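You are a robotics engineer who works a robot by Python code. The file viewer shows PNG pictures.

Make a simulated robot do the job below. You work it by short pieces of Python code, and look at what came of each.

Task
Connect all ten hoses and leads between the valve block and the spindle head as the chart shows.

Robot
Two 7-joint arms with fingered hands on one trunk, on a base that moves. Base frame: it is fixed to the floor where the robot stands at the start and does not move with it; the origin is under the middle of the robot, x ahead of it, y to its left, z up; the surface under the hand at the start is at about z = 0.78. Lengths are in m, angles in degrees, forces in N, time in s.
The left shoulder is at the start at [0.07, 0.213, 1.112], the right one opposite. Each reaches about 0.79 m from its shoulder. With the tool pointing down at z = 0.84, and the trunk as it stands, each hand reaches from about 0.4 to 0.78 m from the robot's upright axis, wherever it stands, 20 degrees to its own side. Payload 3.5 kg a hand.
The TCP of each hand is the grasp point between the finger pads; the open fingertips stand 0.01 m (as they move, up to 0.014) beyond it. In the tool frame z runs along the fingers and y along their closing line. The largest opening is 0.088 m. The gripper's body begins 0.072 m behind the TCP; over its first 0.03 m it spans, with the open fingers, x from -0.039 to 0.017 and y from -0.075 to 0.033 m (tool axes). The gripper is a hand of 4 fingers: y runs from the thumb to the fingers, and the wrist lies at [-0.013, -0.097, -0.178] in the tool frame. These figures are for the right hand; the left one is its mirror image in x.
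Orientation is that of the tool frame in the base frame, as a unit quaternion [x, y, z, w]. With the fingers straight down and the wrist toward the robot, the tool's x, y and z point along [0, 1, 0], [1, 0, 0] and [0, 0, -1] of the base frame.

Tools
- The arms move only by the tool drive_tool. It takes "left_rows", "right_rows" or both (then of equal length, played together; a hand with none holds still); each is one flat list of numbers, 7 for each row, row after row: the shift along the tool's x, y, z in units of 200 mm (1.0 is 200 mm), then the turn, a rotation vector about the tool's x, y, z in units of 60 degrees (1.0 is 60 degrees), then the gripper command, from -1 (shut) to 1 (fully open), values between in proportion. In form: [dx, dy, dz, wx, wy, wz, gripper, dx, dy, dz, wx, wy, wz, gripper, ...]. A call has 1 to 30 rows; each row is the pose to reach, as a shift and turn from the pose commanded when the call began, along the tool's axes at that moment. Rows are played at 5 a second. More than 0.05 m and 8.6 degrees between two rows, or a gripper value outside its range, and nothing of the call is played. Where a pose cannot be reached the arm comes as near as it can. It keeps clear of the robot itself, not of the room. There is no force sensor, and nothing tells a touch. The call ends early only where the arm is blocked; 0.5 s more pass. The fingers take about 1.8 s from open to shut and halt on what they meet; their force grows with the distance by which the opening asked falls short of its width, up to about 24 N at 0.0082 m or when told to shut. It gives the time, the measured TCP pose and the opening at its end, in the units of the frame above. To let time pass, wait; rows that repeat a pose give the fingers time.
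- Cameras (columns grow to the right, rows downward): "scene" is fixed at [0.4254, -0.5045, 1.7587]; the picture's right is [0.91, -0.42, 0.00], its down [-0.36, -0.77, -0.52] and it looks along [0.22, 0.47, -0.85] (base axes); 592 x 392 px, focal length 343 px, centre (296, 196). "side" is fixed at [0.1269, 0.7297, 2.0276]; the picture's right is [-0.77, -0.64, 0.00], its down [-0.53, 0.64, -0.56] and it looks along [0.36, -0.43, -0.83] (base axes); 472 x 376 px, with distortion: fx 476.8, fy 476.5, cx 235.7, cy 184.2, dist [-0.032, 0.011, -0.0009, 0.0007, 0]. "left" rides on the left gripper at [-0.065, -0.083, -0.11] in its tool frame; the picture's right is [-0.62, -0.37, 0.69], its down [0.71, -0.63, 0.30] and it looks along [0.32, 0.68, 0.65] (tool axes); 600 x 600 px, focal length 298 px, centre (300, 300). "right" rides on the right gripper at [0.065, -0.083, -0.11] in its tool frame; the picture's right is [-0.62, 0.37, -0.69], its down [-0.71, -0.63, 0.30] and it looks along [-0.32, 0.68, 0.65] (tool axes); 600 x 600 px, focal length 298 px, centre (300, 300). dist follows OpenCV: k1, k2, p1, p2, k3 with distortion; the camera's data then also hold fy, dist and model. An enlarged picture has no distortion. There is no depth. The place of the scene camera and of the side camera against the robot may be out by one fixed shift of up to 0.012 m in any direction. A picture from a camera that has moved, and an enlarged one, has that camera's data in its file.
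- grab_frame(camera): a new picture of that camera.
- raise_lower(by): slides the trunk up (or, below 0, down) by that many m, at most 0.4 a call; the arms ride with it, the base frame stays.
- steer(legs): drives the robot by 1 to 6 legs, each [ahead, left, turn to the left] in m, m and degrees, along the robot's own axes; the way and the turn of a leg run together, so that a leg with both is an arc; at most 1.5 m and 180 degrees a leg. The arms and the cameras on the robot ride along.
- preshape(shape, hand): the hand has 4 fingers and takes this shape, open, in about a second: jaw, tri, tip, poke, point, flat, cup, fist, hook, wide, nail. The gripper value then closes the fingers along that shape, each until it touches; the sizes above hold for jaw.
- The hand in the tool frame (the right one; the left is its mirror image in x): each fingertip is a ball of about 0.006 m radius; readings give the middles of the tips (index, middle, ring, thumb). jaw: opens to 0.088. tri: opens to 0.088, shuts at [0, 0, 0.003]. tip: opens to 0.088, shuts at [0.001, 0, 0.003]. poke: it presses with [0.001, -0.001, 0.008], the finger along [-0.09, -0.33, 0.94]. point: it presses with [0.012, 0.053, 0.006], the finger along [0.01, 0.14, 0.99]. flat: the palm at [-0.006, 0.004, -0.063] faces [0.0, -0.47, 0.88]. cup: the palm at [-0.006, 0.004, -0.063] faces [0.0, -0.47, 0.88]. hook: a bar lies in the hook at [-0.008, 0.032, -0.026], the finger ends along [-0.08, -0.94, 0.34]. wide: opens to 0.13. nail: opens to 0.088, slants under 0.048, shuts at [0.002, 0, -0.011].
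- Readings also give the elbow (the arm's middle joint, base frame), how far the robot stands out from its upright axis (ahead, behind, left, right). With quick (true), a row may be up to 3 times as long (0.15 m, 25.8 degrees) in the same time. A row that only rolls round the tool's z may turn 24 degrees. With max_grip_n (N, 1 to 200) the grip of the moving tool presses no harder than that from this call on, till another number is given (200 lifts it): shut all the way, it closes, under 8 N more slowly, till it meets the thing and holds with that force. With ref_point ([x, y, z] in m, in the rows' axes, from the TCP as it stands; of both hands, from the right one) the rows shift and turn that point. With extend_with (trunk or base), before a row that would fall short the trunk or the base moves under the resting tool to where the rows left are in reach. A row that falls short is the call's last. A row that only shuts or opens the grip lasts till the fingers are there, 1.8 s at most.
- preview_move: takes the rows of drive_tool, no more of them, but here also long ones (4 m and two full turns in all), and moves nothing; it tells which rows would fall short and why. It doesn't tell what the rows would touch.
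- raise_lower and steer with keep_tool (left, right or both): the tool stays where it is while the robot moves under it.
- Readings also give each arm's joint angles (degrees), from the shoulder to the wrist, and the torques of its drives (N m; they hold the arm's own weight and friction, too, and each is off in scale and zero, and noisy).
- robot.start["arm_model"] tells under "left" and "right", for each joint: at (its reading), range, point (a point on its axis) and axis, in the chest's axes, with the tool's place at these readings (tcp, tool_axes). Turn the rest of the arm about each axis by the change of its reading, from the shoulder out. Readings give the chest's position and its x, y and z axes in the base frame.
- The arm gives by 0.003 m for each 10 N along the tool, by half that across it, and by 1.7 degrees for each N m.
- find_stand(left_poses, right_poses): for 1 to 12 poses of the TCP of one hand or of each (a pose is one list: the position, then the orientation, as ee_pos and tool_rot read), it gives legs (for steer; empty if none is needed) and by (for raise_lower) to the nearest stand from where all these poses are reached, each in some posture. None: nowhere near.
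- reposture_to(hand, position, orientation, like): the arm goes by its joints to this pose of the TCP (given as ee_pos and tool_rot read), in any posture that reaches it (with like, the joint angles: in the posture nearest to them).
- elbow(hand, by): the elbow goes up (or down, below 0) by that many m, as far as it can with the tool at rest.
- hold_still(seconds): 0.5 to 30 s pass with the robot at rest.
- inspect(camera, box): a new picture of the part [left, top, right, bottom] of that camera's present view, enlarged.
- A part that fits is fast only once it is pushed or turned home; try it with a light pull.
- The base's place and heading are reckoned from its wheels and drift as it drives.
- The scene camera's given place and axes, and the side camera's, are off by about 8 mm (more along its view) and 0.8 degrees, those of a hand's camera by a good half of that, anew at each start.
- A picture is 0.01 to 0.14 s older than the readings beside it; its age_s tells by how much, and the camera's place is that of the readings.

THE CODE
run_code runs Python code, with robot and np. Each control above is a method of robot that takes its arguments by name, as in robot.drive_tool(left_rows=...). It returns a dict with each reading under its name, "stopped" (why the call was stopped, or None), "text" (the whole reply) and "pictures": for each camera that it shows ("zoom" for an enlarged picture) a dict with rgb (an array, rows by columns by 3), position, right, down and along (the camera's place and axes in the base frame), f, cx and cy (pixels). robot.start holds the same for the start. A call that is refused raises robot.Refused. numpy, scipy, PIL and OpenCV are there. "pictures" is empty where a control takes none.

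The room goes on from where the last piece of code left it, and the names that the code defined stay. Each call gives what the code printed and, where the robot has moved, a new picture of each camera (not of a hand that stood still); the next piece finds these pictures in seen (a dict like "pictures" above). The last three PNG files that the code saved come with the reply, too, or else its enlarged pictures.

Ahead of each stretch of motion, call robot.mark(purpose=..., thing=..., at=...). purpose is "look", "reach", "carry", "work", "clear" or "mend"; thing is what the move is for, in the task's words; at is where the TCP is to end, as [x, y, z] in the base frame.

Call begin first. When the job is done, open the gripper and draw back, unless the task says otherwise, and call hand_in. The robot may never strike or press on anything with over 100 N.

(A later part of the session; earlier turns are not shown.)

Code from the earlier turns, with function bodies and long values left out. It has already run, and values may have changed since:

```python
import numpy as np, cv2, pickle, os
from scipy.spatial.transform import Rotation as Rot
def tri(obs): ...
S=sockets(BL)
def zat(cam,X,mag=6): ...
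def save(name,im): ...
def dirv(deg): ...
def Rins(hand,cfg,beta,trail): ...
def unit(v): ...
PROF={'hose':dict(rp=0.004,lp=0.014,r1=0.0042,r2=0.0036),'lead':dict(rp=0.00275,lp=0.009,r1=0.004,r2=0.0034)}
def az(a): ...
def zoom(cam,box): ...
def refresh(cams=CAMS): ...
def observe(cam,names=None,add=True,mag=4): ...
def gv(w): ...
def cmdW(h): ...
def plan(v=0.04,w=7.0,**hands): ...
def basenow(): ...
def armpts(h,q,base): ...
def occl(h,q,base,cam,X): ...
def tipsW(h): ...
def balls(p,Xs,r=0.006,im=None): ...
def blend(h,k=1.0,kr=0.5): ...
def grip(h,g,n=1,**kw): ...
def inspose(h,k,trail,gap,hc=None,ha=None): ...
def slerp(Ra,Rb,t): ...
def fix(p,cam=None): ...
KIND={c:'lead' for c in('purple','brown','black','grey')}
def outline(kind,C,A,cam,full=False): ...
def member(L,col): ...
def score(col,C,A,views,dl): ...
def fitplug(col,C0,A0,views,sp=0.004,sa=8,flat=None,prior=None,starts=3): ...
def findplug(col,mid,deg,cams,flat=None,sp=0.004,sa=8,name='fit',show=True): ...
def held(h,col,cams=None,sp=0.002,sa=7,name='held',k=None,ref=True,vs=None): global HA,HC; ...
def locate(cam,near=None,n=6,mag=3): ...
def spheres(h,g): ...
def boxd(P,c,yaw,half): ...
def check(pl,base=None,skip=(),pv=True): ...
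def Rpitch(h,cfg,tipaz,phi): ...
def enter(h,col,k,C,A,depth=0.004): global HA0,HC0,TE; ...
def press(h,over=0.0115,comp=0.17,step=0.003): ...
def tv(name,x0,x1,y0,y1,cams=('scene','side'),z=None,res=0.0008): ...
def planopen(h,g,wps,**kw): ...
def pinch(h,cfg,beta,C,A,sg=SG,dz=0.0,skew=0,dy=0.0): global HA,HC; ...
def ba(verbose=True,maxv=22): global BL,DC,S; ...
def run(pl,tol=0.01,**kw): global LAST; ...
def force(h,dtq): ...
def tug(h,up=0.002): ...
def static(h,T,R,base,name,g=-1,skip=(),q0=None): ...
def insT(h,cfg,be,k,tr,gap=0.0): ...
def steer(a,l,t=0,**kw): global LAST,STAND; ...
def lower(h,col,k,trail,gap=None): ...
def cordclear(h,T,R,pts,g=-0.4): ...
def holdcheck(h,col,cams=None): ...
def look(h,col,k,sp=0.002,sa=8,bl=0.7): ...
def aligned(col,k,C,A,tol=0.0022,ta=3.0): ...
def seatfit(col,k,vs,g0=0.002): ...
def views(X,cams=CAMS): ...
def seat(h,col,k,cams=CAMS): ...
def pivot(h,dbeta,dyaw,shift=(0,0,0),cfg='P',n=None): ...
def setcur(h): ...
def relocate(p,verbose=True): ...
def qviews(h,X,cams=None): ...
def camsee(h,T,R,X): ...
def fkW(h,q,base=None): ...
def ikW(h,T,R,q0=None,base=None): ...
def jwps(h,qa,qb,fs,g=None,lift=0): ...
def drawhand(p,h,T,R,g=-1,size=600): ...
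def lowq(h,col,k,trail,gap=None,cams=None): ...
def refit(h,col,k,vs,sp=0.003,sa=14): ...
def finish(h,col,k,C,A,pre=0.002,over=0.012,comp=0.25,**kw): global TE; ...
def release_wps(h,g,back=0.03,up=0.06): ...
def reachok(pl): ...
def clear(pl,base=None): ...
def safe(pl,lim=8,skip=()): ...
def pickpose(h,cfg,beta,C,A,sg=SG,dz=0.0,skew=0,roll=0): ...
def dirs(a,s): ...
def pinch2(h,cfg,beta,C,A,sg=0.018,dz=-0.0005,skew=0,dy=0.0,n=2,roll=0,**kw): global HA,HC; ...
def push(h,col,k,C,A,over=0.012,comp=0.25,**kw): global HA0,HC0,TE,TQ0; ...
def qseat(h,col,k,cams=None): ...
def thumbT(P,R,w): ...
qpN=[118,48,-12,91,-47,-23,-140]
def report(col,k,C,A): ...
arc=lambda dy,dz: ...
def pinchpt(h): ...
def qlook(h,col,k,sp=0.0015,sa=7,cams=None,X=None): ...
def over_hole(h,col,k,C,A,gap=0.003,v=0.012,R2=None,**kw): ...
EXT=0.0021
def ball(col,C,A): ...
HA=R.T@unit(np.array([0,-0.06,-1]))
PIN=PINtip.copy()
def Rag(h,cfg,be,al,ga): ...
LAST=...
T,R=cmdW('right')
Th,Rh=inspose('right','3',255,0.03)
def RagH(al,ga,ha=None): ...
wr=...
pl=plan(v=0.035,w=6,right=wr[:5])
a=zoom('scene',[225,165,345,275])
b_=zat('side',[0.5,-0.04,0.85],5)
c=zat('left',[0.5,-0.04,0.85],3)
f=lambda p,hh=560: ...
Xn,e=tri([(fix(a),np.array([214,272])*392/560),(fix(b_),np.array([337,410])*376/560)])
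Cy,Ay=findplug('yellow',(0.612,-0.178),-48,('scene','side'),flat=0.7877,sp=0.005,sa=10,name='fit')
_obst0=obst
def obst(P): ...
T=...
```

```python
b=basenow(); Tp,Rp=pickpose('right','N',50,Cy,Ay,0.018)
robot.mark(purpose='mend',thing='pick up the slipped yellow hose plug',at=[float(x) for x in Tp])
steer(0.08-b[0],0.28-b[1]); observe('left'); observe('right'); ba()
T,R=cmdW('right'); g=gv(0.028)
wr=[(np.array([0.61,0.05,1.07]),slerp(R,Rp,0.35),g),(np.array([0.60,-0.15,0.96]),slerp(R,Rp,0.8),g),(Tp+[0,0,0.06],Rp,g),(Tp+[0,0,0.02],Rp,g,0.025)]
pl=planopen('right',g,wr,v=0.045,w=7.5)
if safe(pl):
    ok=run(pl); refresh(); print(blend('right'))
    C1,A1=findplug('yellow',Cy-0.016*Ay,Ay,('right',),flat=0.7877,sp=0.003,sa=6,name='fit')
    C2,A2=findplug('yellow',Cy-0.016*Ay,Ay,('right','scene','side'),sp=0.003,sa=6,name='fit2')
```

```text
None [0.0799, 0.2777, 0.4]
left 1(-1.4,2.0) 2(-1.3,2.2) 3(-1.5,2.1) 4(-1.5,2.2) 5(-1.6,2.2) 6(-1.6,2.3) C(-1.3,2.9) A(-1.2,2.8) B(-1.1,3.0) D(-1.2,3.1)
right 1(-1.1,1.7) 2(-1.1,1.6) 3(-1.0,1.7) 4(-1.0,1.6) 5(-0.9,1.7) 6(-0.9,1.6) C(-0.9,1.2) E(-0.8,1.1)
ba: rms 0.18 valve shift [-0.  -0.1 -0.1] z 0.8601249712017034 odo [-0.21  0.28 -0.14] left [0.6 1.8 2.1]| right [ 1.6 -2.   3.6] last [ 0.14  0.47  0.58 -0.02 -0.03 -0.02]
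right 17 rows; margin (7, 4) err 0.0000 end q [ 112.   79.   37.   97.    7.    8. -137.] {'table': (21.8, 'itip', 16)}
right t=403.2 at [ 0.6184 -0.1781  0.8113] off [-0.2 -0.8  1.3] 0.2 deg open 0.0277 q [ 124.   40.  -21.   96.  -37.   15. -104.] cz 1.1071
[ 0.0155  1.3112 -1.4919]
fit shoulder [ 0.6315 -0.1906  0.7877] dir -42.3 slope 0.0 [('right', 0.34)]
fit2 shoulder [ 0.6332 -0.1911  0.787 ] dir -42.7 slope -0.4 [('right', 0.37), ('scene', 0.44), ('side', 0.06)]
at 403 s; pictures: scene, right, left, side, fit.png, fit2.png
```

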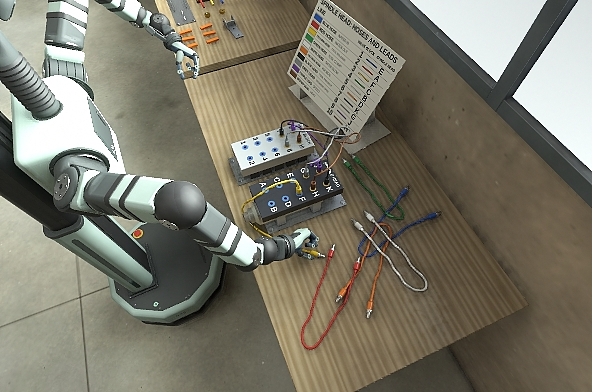

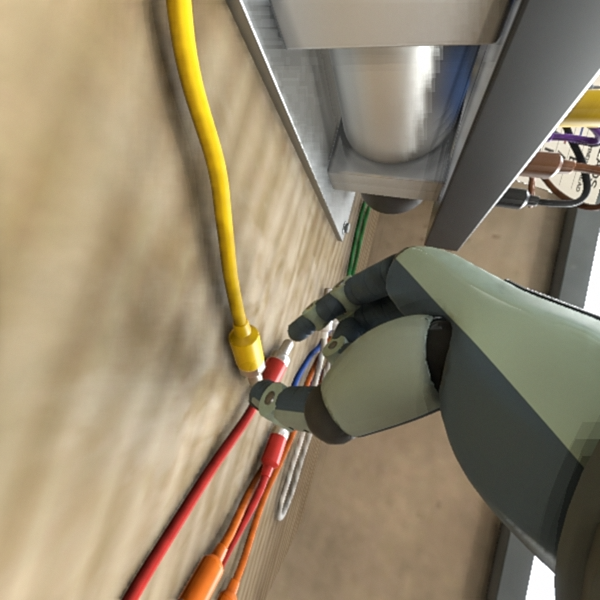

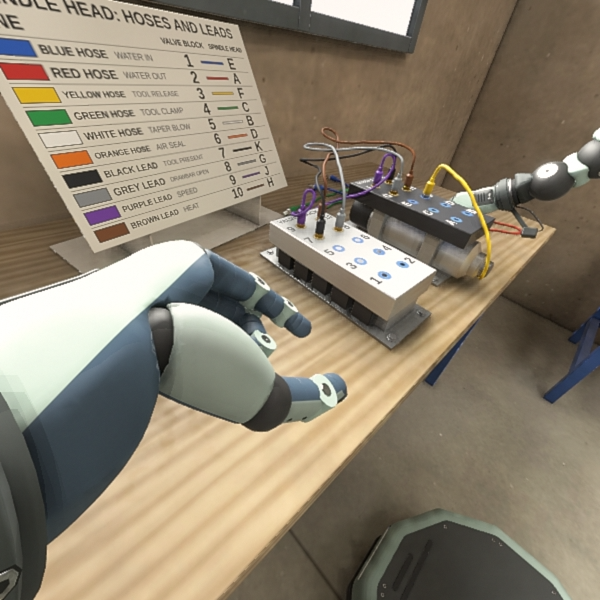

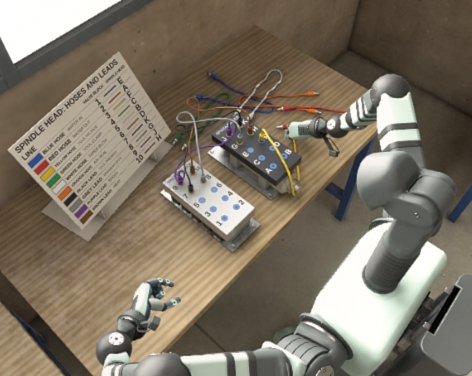

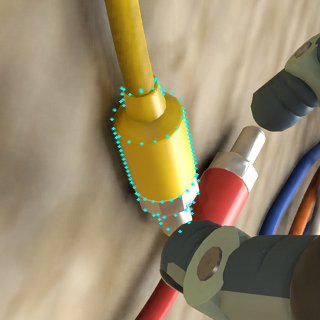

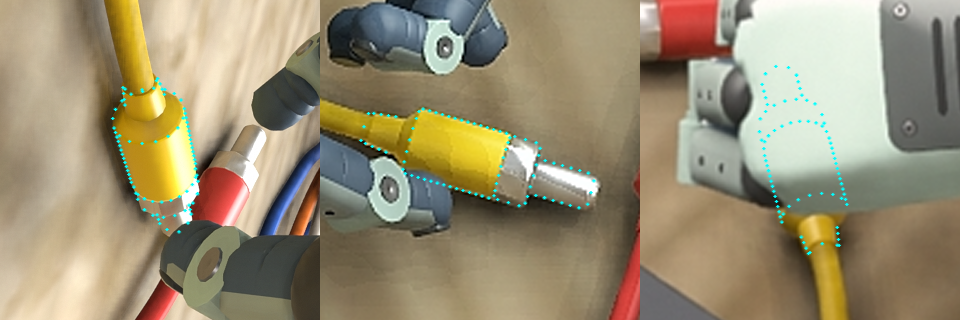

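```python
Cy=np.array([0.633,-0.191,0.7874]); Ay=dirv(-42.6)
Tp,Rp=pinch2('right','N',50,Cy,Ay,sg=0.018,dz=-0.0008,max_grip_n=18)
C,A,vs=qlook('right','yellow',None,cams=('right','scene'))
T,R=cmdW('right'); Th,Rh=inspose('right','3',252,0.03)
wr=[(T+[-0.012,0.008,0.012],R,-1,0.015),(np.array([0.53,-0.15,0.815]),RagH(300,3)),(np.array([0.44,-0.14,0.825]),RagH(275,6)),(np.array([0.405,-0.135,0.89]),RagH(268,22))]
pl=plan(v=0.03,w=6,right=wr)
if 0.0085<LAST['right_opening']<0.0135 and safe(pl,lim=6):
    robot.mark(purpose='carry',thing='second yellow hose plug, off the spindle nose, to socket 3',at=[float(x) for x in Th]); ok=run(pl)
```

```text
right t=404.2 at [ 0.6185 -0.1775  0.7896] off [ 0.2 -0.   0.7] 0.3 deg open 0.0278 q [ 119.   41.  -19.   93.  -39.   16. -105.] cz 1.1071
right t=405.1 at [ 0.619  -0.177   0.7901] off [0.7 0.5 1.2] 0.2 deg open 0.0092 q [ 119.   41.  -19.   93.  -39.   16. -105.] cz 1.1071
[ 0.0001  0.012   0.0043  0.0002 -0.0138  0.0034]
   right rings []
held [-0.0145 -0.0004  0.0141] [-0.7745 -0.0195  0.6322] beta 50.8 pinch at s=-17.8 off [ 0.8 -0.9  1. ] [('right', 0.14), ('scene', 0.45)]
  tips s [-17.5 -17.8] beyond axis [ 0.6 -0.4] side [ 12.8 -13. ]
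right 13 rows; margin (0, 10) err 0.0199 end q [150.  15. -55. 144. -38.  29. -64.] {'table': (4.0, 'itip', 0), 'spindle': (33.6, 'imcp', 5)}
right hand would fall short: row 12, 13 (row 12: joint 4 at its end (1 is at the shoulder); short by 0.024 m and 4.0 degrees; the last pose is in reach with the trunk moved by 0.05 m; with extend_with the robot looks for a place from which the rows are in reach)
at 405 s; pictures: scene, right, side, held.png
```

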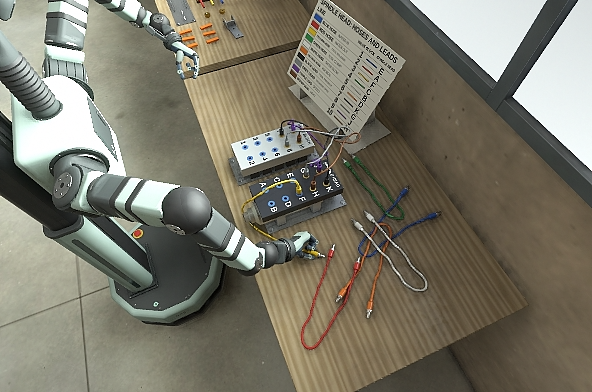

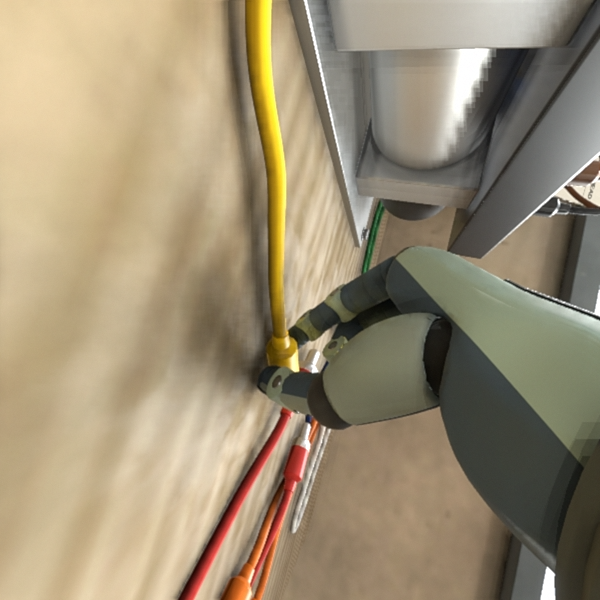

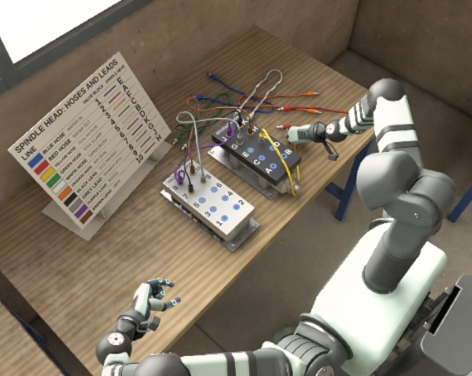

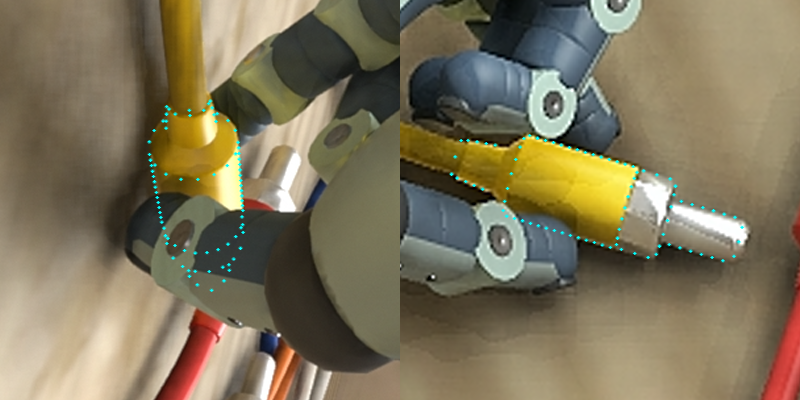

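```python
wr=[(T+[-0.012,0.008,0.012],R,-1,0.015),(np.array([0.53,-0.155,0.815]),RagH(300,3)),(np.array([0.44,-0.16,0.825]),RagH(278,6)),(np.array([0.415,-0.18,0.885]),RagH(274,20))]
pl=plan(v=0.03,w=6,right=wr)
if safe(pl,lim=6):
    robot.mark(purpose='carry',thing='second yellow hose plug, off the spindle nose, to socket 3',at=[float(x) for x in Th]); ok=run(pl)
    refresh(['left']); c=zat('left',[0.48,-0.04,0.85],3); a=zoom('scene',[205,165,345,285]); save('z',np.hstack([f(a),f(c)]))
```

```text
right 12 rows; margin (6, 9) err 0.0000 end q [147.  21. -60. 136. -45.  22. -72.] {'table': (4.0, 'itip', 0)}
right t=408.0 at [ 0.4154 -0.1798  0.886 ] off [0.4 0.2 1. ] 0.1 deg open 0.0104 q [156.  26. -57. 137. -35.  22. -74.] cz 1.1071
at 410 s; pictures: scene, right, side, z.png
```

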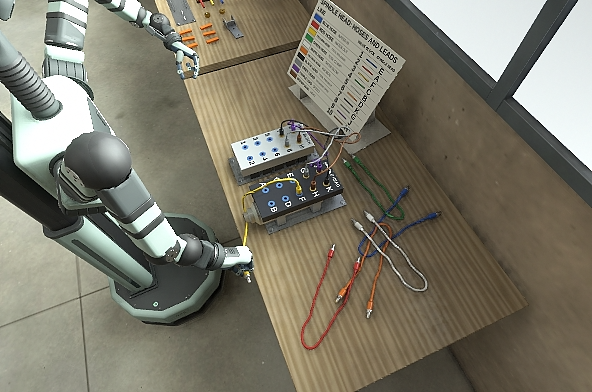

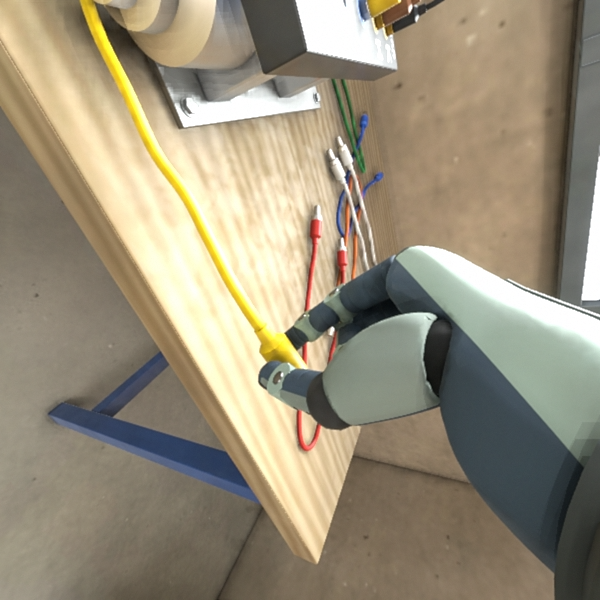

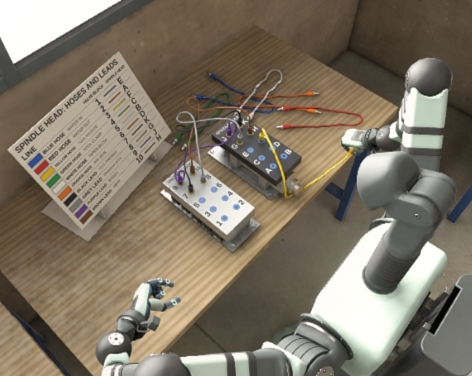

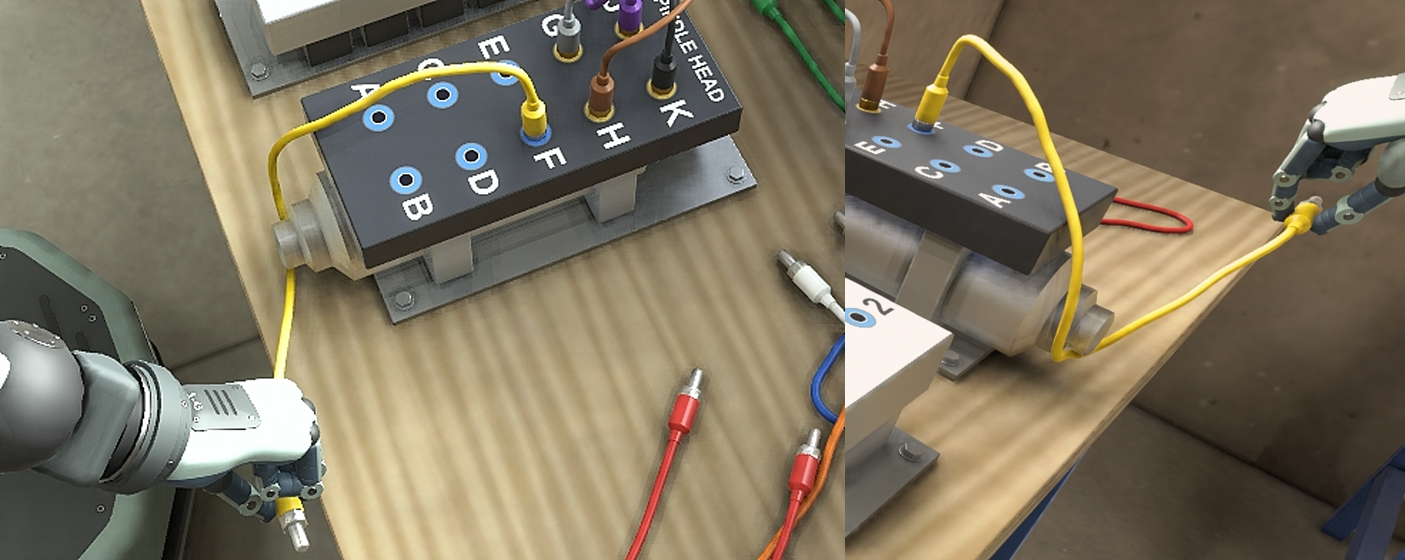

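```python
steer(-0.025,0.075)
c=zat('left',[0.46,0.0,0.85],3); a=zoom('scene',[185,135,335,265]); save('z',np.hstack([f(a),f(c)]))
observe('left'); ba(); print(LAST['right_opening'])
```

```text
None [0.0619, 0.3545, -0.1]
left 1(2.0,-2.3) 2(2.1,-2.5) 3(2.3,-2.3) 4(2.4,-2.5) 5(2.5,-2.2) 6(2.6,-2.4) B(2.6,-4.2)
ba: rms 0.18 valve shift [0. 0. 0.] z 0.8601363170589335 odo [-0.97  1.36 -0.22] left [0.6 1.8 2.1]| right [ 1.6 -2.   3.6] last [-0.06  0.4   0.31 -0.06  0.01 -0.  ]
0.01
at 414 s; pictures: scene, right, left, side, z.png
```

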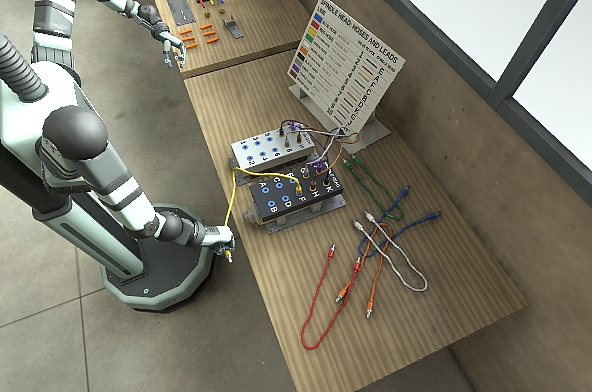

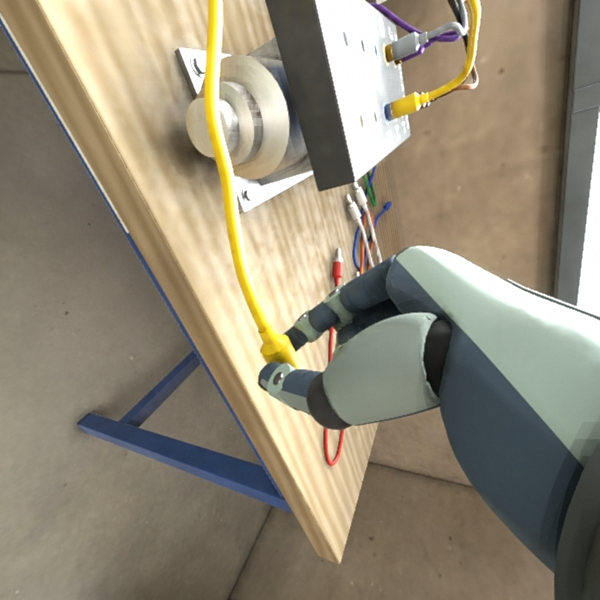

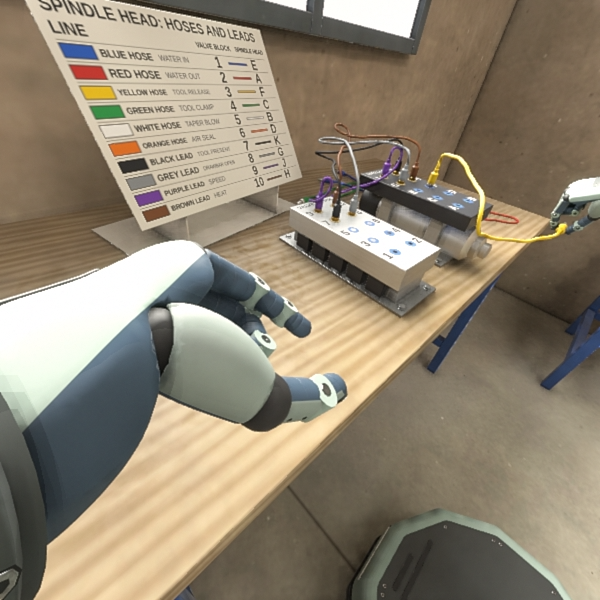

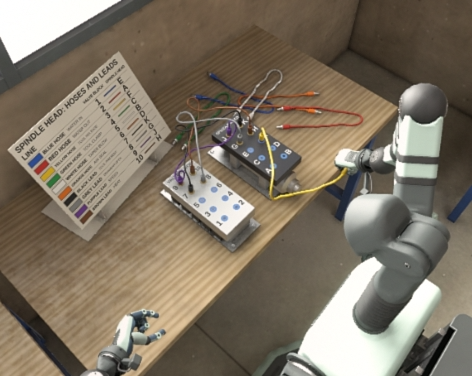

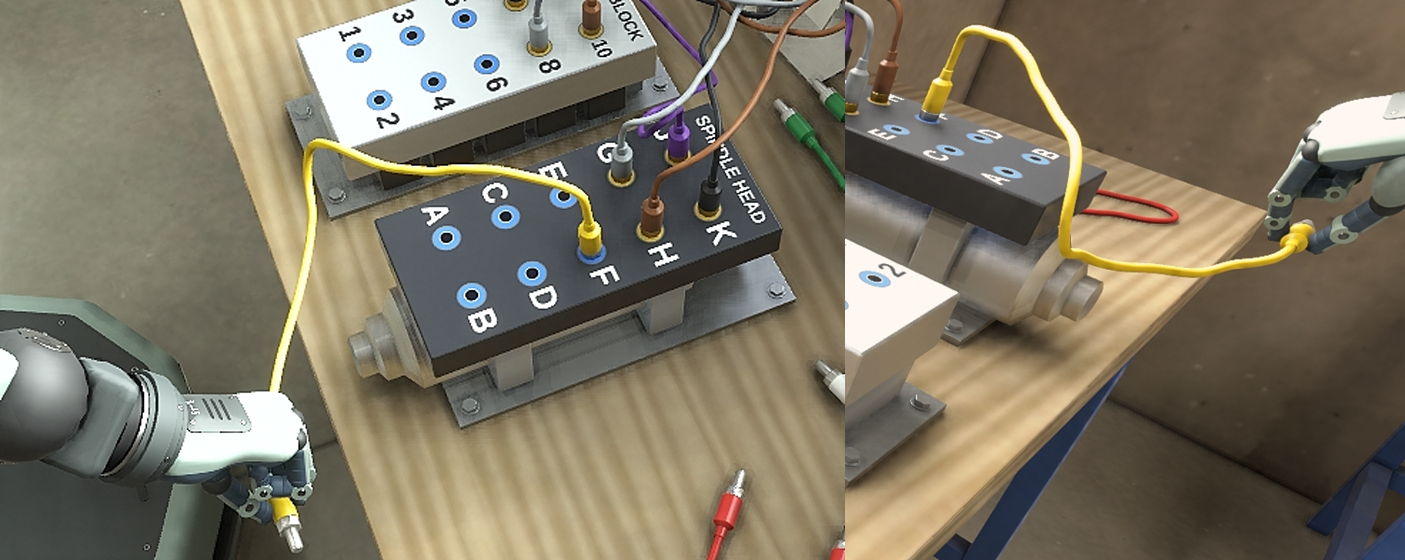

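```python
HA=unit(np.array([-0.98,0,0.15])); HC=PIN+[0,-0.001,-0.0005]+0.018*HA
C,A,vs=qlook('right','yellow',None,sp=0.002,sa=12,cams=('right','left','scene','side')); print(az(A),np.degrees(np.arcsin(A[2])))
T,R=cmdW('right'); b=basenow()
def Rhand(tr,be,cfg='N',h='right'): return Rins(h,cfg,be,tr)
q=LAST['right_joint angles']
cand=[([0.43,-0.09,0.97],Rag('right','N',85,268,5)),([0.55,-0.03,1.06],Rag('right','N',85,250,25)),([0.66,0.06,1.11],Rag('right','N',85,215,45)),([0.67,0.17,1.08],Rag('right','N',85,215,60)),([0.62,0.225,0.99],Rhand(240,75)),([0.611,0.233,0.91],Rhand(245,75))]
for T_,R_ in cand: q=static('right',np.array(T_),R_,b,'%s'%T_,q0=q)
static('right',*insT('right','N',53,'3',245),b,'3',q0=q)
```

```text
right rings []
   left rings []
held [-0.0171 -0.0024  0.0085] [-0.9551 -0.105   0.277 ] beta 73.8 pinch at s=-19.1 off [-0.2  0.  -0.6] [('right', 0.15), ('left', 0.26), ('scene', 0.23), ('side', 0.19)]
  tips s [-20.  -17.2] beyond axis [ 0.6 -0.9] side [11.  -9.5]
-90.79671119335752 3.063264083701359
[0.43, -0.09, 0.97]    [148   8 -67 124 -56  -4 -37] e 0.000 m 20 {}
[0.55, -0.03, 1.06]    [151   1 -54 106 -54 -11  14] e 0.000 m 19 {}
[0.66, 0.06, 1.11]     [159  -4 -19 105  -8  -4  62] e 0.000 m 11 {}
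[0.67, 0.17, 1.08]     [153  14  20 113  29  22  68] e 0.000 m 17 {}
[0.62, 0.225, 0.99]    [126  41  17 122 -36  40   4] e 0.000 m 22 {}
[0.611, 0.233, 0.91]   [103  45  27 113 -45  32 -13] e 0.000 m 31 {}
3                      [115  41  29 117 -11  37  -1] e 0.000 m 27 {'valve': (14, 'rpip')}
at 414 s; pictures: held.png
```

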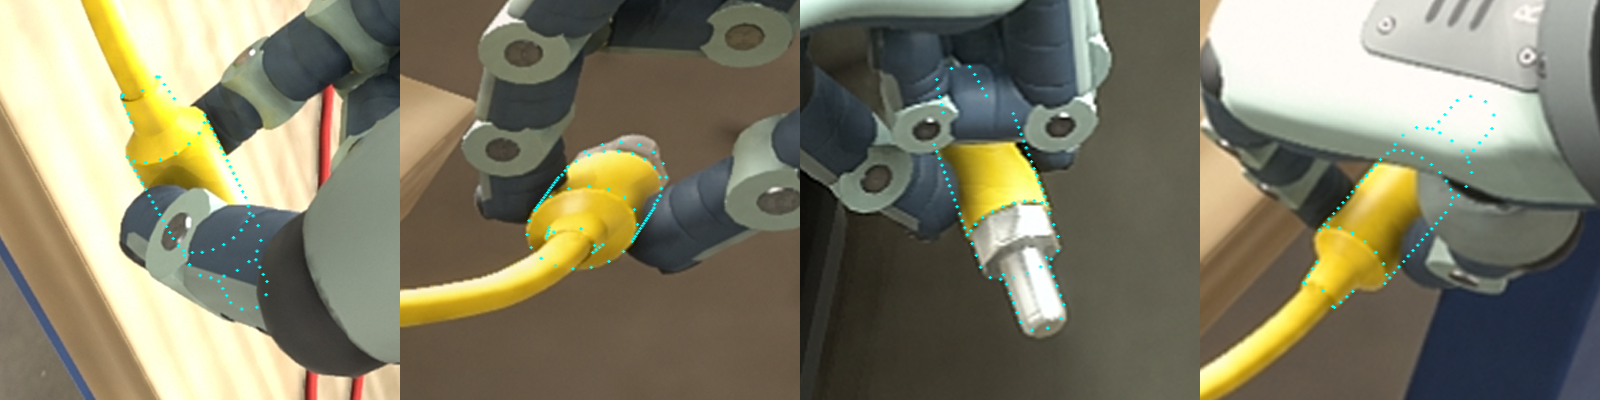

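```python
wr=[(np.array(T_),R_) for T_,R_ in cand]
pl=plan(v=0.03,w=6,right=wr[:4])
if safe(pl): ok=run(pl); print(LAST['right_opening'])
```

```text
right 21 rows; margin (9, 0) err 0.0000 end q [155.   4.  10. 113.  18.  20.  74.] {}
right t=419.3 at [0.6685 0.1705 1.0821] off [-1.5  0.5  2.1] 0.3 deg open 0.0099 q [157. -10.  -2. 115.   4.  19.  82.] cz 1.1073
0.0099
at 420 s; pictures: scene, right, side
```

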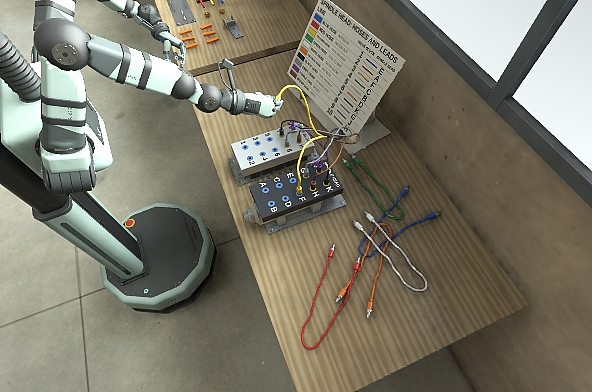

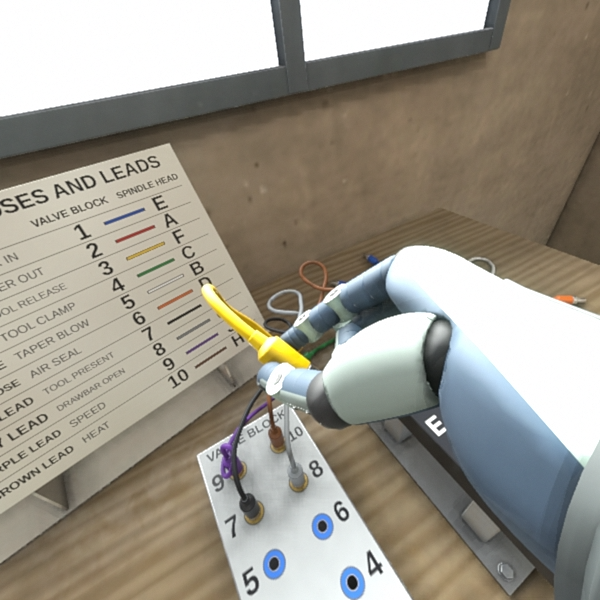

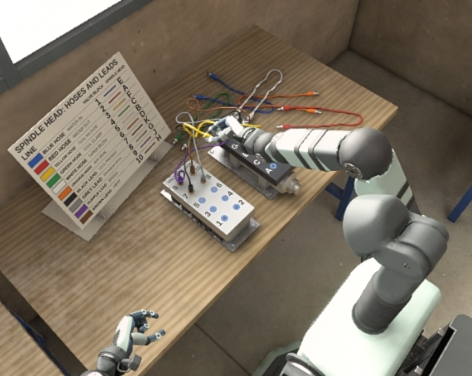

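```python
Rh=Rhand(280,62); Th=S['3']+[0,0,0.018+0.016+0.02]-Rh@PIN
T,R=cmdW('right')
pl=plan(v=0.03,w=6,right=[(np.array([0.63,0.22,1.0]),slerp(R,Rh,0.6)),(Th+[0,0,0.025],slerp(R,Rh,0.95)),(Th,Rh,-1,0.02)])
if safe(pl):
    ok=run(pl); HA=unit(np.array([-0.99,0,0.1])); HC=PIN+[0,-0.001,-0.0005]+0.018*HA
    C,A,vs=qlook('right','yellow','3',sp=0.003,sa=16,cams=('left','side','right','scene')); report('yellow','3',C,A)
```

```text
right 13 rows; margin (14, 0) err 0.0000 end q [113.  39.  19.  91. -37. -16.  -5.] {}
right t=423.3 at [0.6111 0.2313 0.9157] off [-0.7  0.6  0.2] 0.3 deg open 0.0082 q [116.  22.  -6.  88. -63.  -4.   8.] cz 1.1075
   left rings ['1', '2', '3', '4', '5', '6'][-0.22  0.04 -0.1   0.02  0.02  0.01]
   right rings ['1', '4'][ 0.21 -1.43 -0.36  0.06  0.   -0.06]
held [-0.0194 -0.0009  0.0021] [-0.9914 -0.0493 -0.1213] beta 97.0 pinch at s=-19.6 off [ 0.1  0.2 -1.2] [('left', 0.2), ('side', 0.15), ('right', 0.25), ('scene', 0.18)]
  tip - socket [  1.5 -17.9  25.9] shoulder - socket [ 0.8 -9.9 37.3] tilt [  2.9 -32.8]
  tips s [-21.1 -19.3] beyond axis [ 0.6 -2.1] side [ 10.7 -11.4]
  ball [  1.4 -16.8] bottom 23.4 lean 35.1
at 426 s; pictures: scene, right, side, held.png
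```

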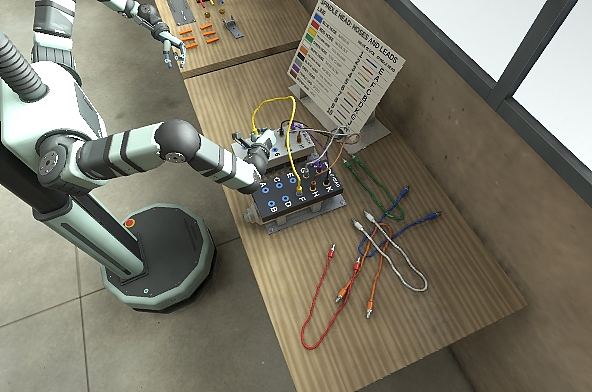

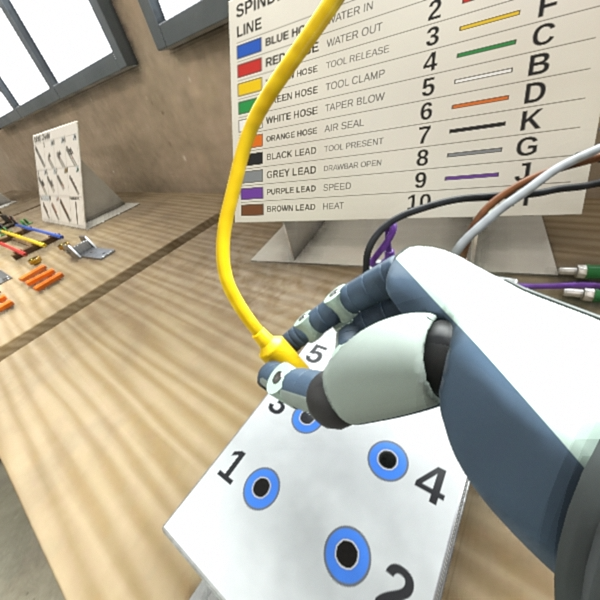

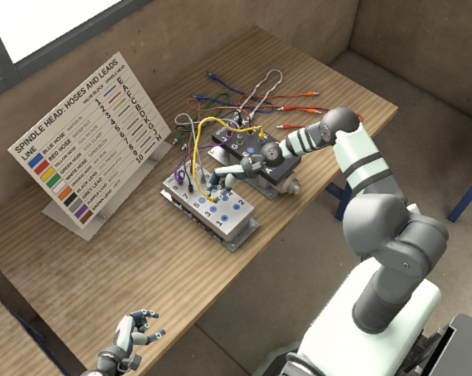

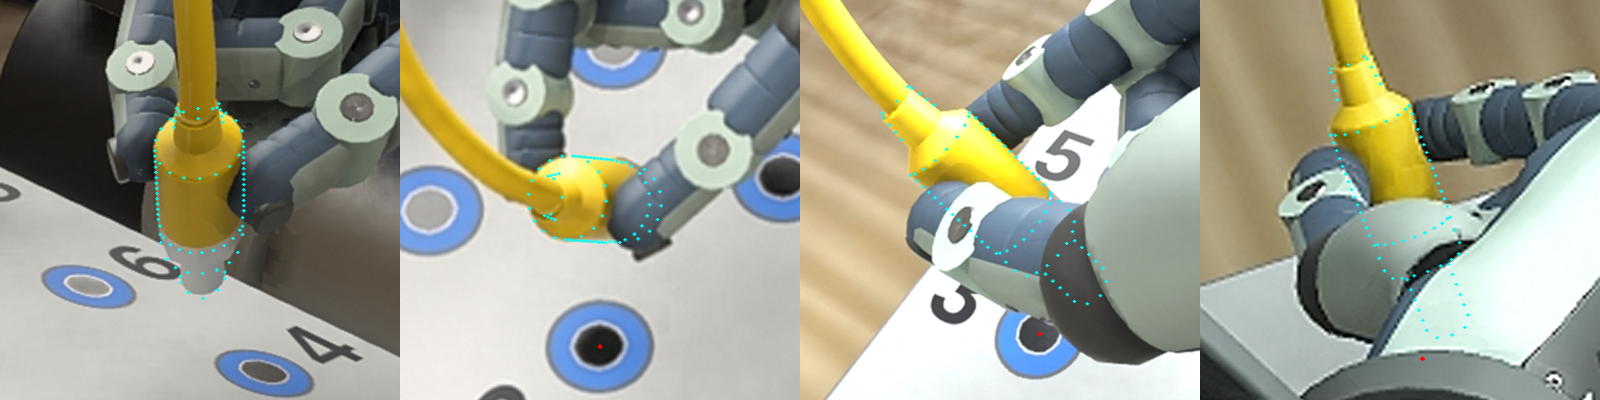

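```python
q0=LAST['right_joint angles']; b=basenow()
for tr in (280,262,250,240):
    for be in (66,78):
        R2=Rhand(tr,be); bt=HC+(0.014+EXT-0.004)*HA; Tn=S['3']+[0,0,0.0005]-R2@bt
        static('right',Tn,R2,b,'tr %d be %d lean %.0f'%(tr,be,np.degrees(np.arccos(-(R2@HA)[2]))),q0=q0)
    T_,R_=insT('right','N',52,'3',tr); static('right',T_-[0,0,0.006],R_,b,'  seat',q0=q0)
```

```text
tr 280 be 66 lean 31   [107  34  15  87 -48 -11  -1] e 0.000 m 36 {'valve': (14, 'rpip'), 'spindle': (7, 'wrist')}
tr 280 be 78 lean 19   [ 94  40  29  80 -52 -19   2] e 0.000 m 32 {'valve': (7, 'edge'), 'spindle': (-27, 'wrist'), 'nose': (18, 'wrist')}
  seat                 [115  27   5  91 -44  -6  -4] e 0.000 m 40 {'valve': (8, 'rpip')}
tr 262 be 66 lean 31   [112  33  11 103 -46  14  -2] e 0.000 m 38 {'valve': (14, 'rpip'), 'spindle': (17, 'wrist')}
tr 262 be 78 lean 19   [100  41  23  98 -51   7  -5] e 0.000 m 33 {'valve': (7, 'edge'), 'spindle': (-17, 'wrist')}
  seat                 [120  25   4 106 -38  18   0] e 0.000 m 38 {'valve': (8, 'rpip')}
tr 250 be 66 lean 31   [113  31  12 110 -44  32  -1] e 0.000 m 34 {'valve': (14, 'rpip')}
tr 250 be 78 lean 19   [ 99  42  24 106 -52  24 -11] e 0.000 m 32 {'valve': (7, 'edge'), 'spindle': (19, 'wrist')}
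  seat                 [122  23   6 114 -30  34   8] e 0.000 m 30 {'valve': (8, 'rpip')}
tr 240 be 66 lean 31   [113  29  14 115 -41  47   3] e 0.000 m 29 {'valve': (14, 'rpip')}
tr 240 be 78 lean 19   [ 95  41  29 111 -55  38 -17] e 0.000 m 29 {'valve': (7, 'edge')}
  seat                 [123  20  11 118 -18  46  20] e 0.000 m 26 {'valve': (8, 'rpip')}
at 426 s; pictures: none, as the robot has not moved
```

```python
def bt_of(col): P=PROF[KIND[col]]; return HC+(P['lp']+EXT-P['rp'])*HA
T,R=cmdW('right'); R2=Rhand(248,78); R1=Rhand(255,68); bt=bt_of('yellow')
pl=plan(v=0.012,w=5,right=[(S['3']+[0,-0.004,0.004+0.014]-R1@bt,R1),(S['3']+[0,0,0.004+0.005]-R2@bt,R2)])
if safe(pl,lim=5):
    ok=run(pl)
    C,A,vs=qlook('right','yellow','3',sp=0.002,sa=10,cams=('left','side','right','scene')); report('yellow','3',C,A)
```

```text
right 9 rows; margin (26, 0) err 0.0000 end q [100.  42.  25. 108. -51.  27. -11.] {'valve': (15.6, 'flange', 8), 'spindle': (28.2, 'wrist', 7)}
right t=429.8 at [0.6141 0.2381 0.9006] off [-0.8 -0.1  0.7] 0.4 deg open 0.0104 q [107.  26.   4. 107. -68.  35.  -3.] cz 1.1069
   left rings ['1', '2', '3', '4', '5', 'E'][-0.54  0.15  0.19  0.03  0.06 -0.01]
   right rings ['1'][ 0.29 -0.09  0.03  0.01  0.03 -0.02]
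held [-0.0184 -0.0021  0.0056] [-0.9928 -0.0548  0.1068] beta 83.9 pinch at s=-19.4 off [-0.2  0.8 -1.1] [('left', 0.27), ('side', 0.19), ('right', 0.26), ('scene', 0.2)]
  tip - socket [1.1 6.2 6.7] shoulder - socket [ 2.3  7.2 20.6] tilt [-5.1 -4.2]
  tips s [-21.1 -18.8] beyond axis [-0.8 -2.3] side [ 10.6 -10.5]
  ball [1.3 6.3] bottom 4.6 lean 6.6
at 430 s; pictures: scene, right, side, held.png
```

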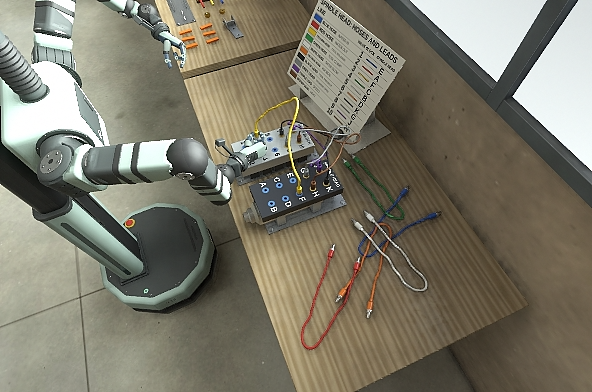

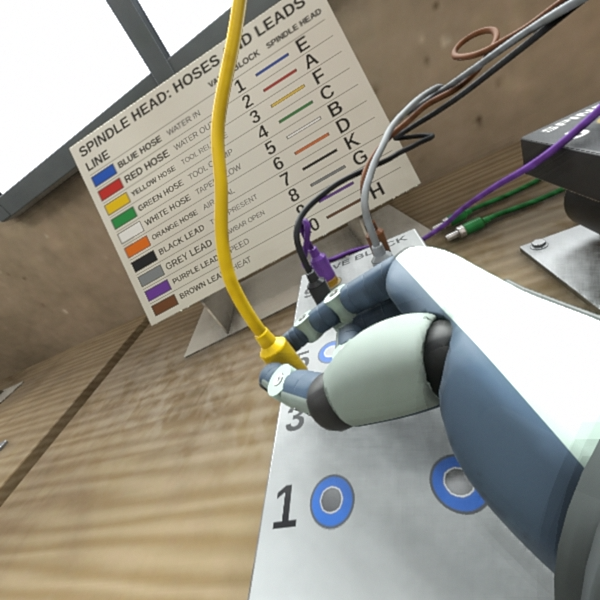

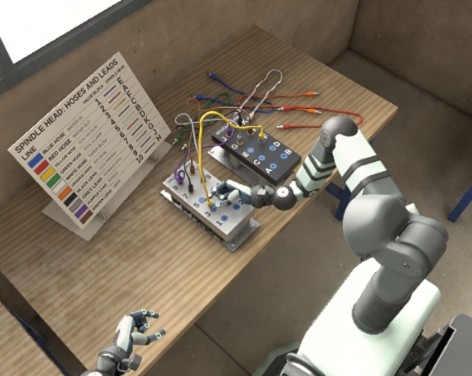

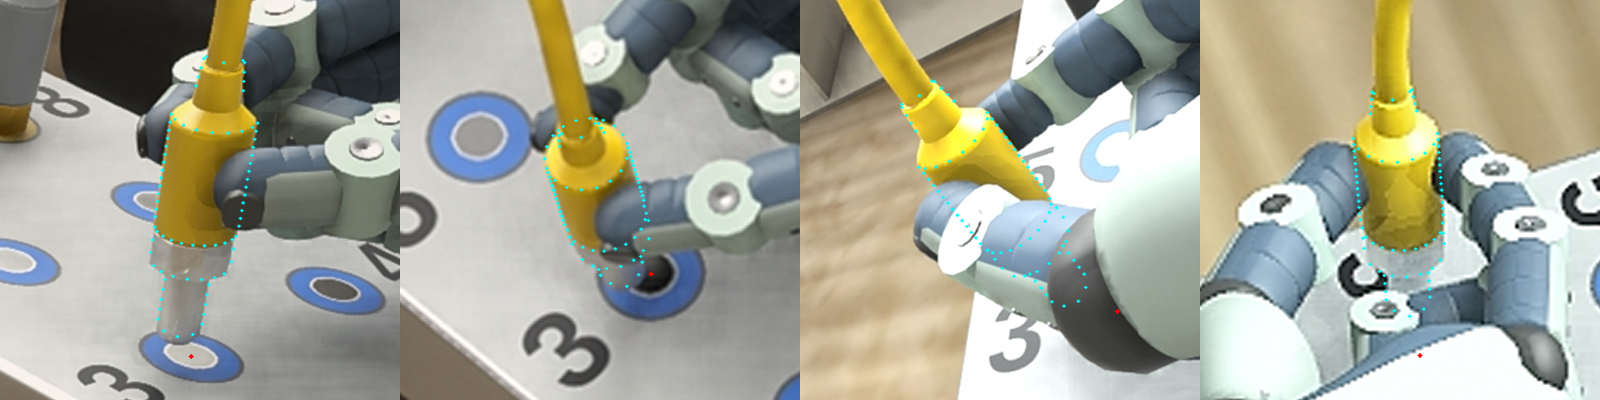

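```python
T,R=cmdW('right'); d=S['3']-ball('yellow',C,A); d[2]=-0.0018
ok=run({'right':[(T+d*f,R,-1) for f in (0.25,0.7,1)]})
C,A,vs=qlook('right','yellow','3',sp=0.0012,sa=5,cams=('left','side','scene','right')); report('yellow','3',C,A)
```

```text
right t=430.8 at [0.6131 0.2326 0.8993] off [-0.6  0.7  1.2] 0.4 deg open 0.0104 q [107.  27.   3. 107. -69.  34.  -3.] cz 1.1068
   left rings ['1', '2', '3', '4', '5', '6', 'E'][-0.44  0.15  0.07  0.03  0.04 -0.  ]
   right rings ['1', '5'][-1.37 -0.2  -0.13  0.04 -0.04  0.06]
held [-0.0181 -0.0019  0.0063] [-0.9923 -0.0569  0.1096] beta 83.7 pinch at s=-19.1 off [-0.2  0.6 -1.8] [('left', 0.31), ('side', 0.19), ('scene', 0.19), ('right', 0.26)]
  tip - socket [0.2 0.6 5.1] shoulder - socket [ 1.5  1.5 19. ] tilt [-5.2 -4. ]
  tips s [-21.4 -19.1] beyond axis [-0.7 -2.2] side [ 10.3 -10.8]
  ball [0.4 0.7] bottom 3.0 lean 6.6
at 431 s; pictures: scene, right, side, held.png
```

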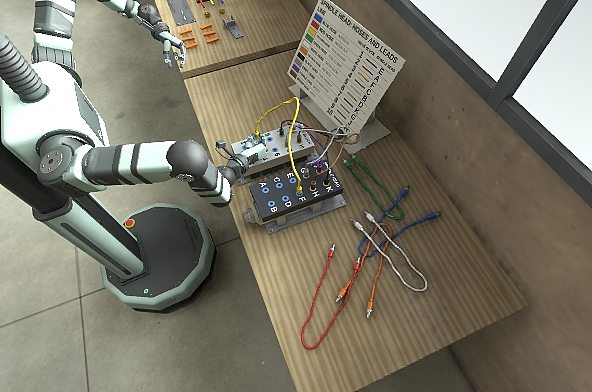

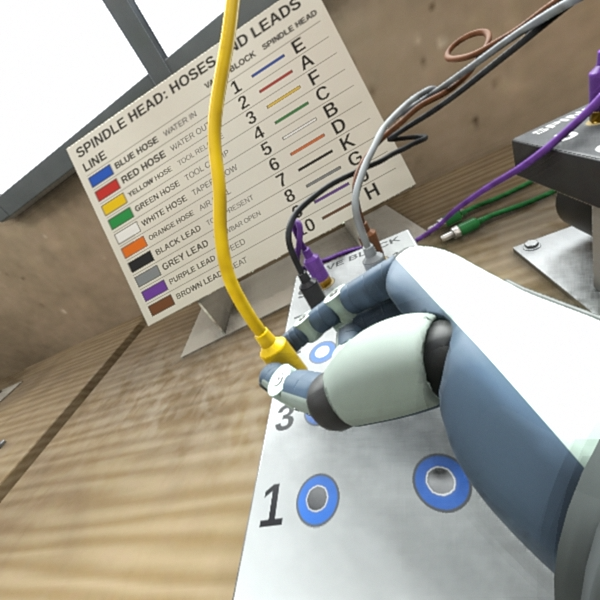

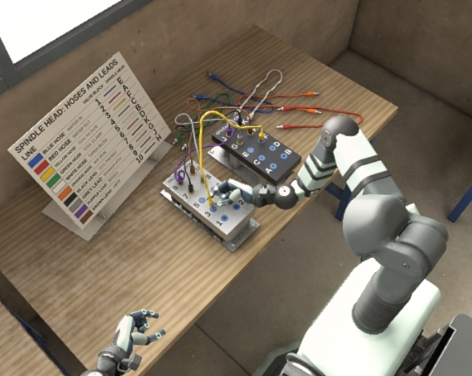

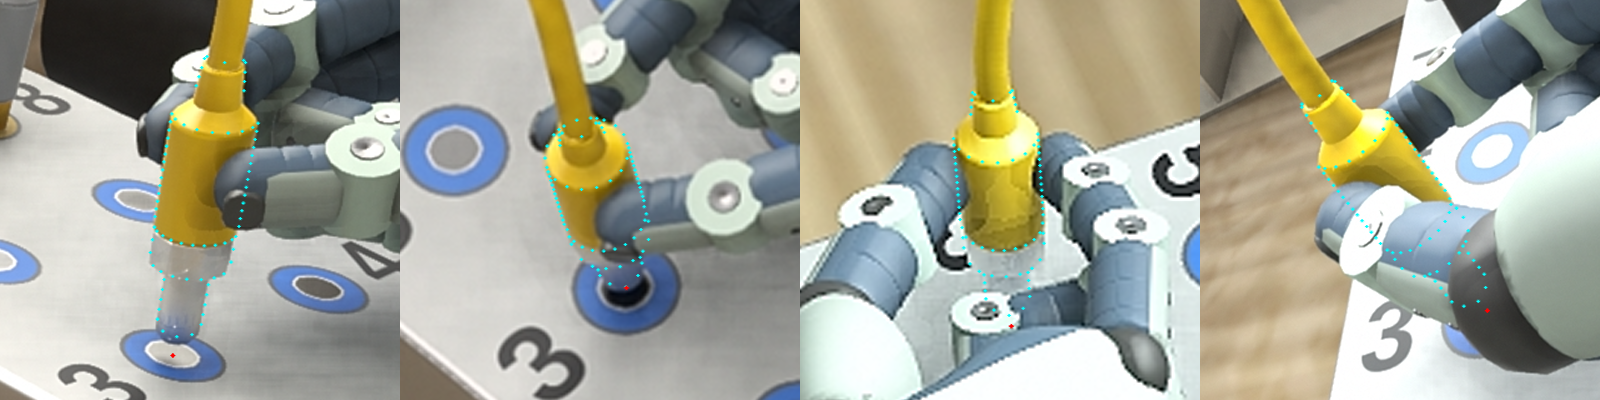

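```python
def prow(h,spec,cfg):
    T,R=cmdW(h); pc=T+R@PIN; sx=(1 if cfg=='N' else -1)*(1 if h=='right' else -1); ps=[]
    for x,y,z,a in spec:
        R2=R@Rot.from_euler('y',sx*a,degrees=True).as_matrix(); ps.append((pc+np.array([x,y,z])/1000-R2@PIN,R2,-1))
    return {h:ps}
T,R=cmdW('right'); TQ0=np.array(LAST['right_joint torques'])
robot.mark(purpose='work',thing='push yellow hose plug into 3',at=[float(x) for x in T+[-0.003,-0.003,-0.0185]])
pl=prow('right',[(-0.3,-0.5,-1.5,0),(-0.4,-0.6,-4.2,0),(-0.9,-1.0,-7,-1),(-2.0,-1.9,-9.2,-2.5),(-2.9,-2.6,-11,-4)],'N'); check(pl)
ok=run(pl); print('force',force('right',np.array(LAST['right_joint torques'])-TQ0))
C,A,vs=qlook('right','yellow','3',sp=0.002,sa=6,cams=('left','side','scene')); report('yellow','3',C,A)
```

```text
right 5 rows; margin (21, 0) err 0.0000 end q [103.  41.  21. 109. -50.  28. -10.] {'valve': (6.9, 'rpip', 4), 'spindle': (23.3, 'wrist', 1)}
every row is in reach
right t=432.5 at [0.6118 0.229  0.8892] off [ 1.1 -0.3  1.9] 0.2 deg open 0.0102 q [109.  26.   2. 108. -65.  35.  -2.] cz 1.1069
force [2.0371 0.0147 2.9548]
   left rings ['1', '2', '3', '4', '5', '6', 'E'][-0.43  0.07  0.15  0.03  0.04 -0.  ]
held [-0.0148 -0.0006  0.0086] [-0.9637 -0.0484  0.2626] beta 74.8 pinch at s=-17.0 off [-0.4 -0.5 -1.5] [('left', 0.28), ('side', 0.21), ('scene', 0.23)]
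  tip - socket [-0.2  0.2 -3.4] shoulder - socket [ 0.5  0.1 10.6] tilt [-2.9  0.3]
  tips s [-19.3 -18.4] beyond axis [-0.9 -1.9] side [ 11.2 -10.1]
  ball [-0.1  0.2] bottom -5.5 lean 2.9
at 433 s; pictures: scene, right, side, held.png
```

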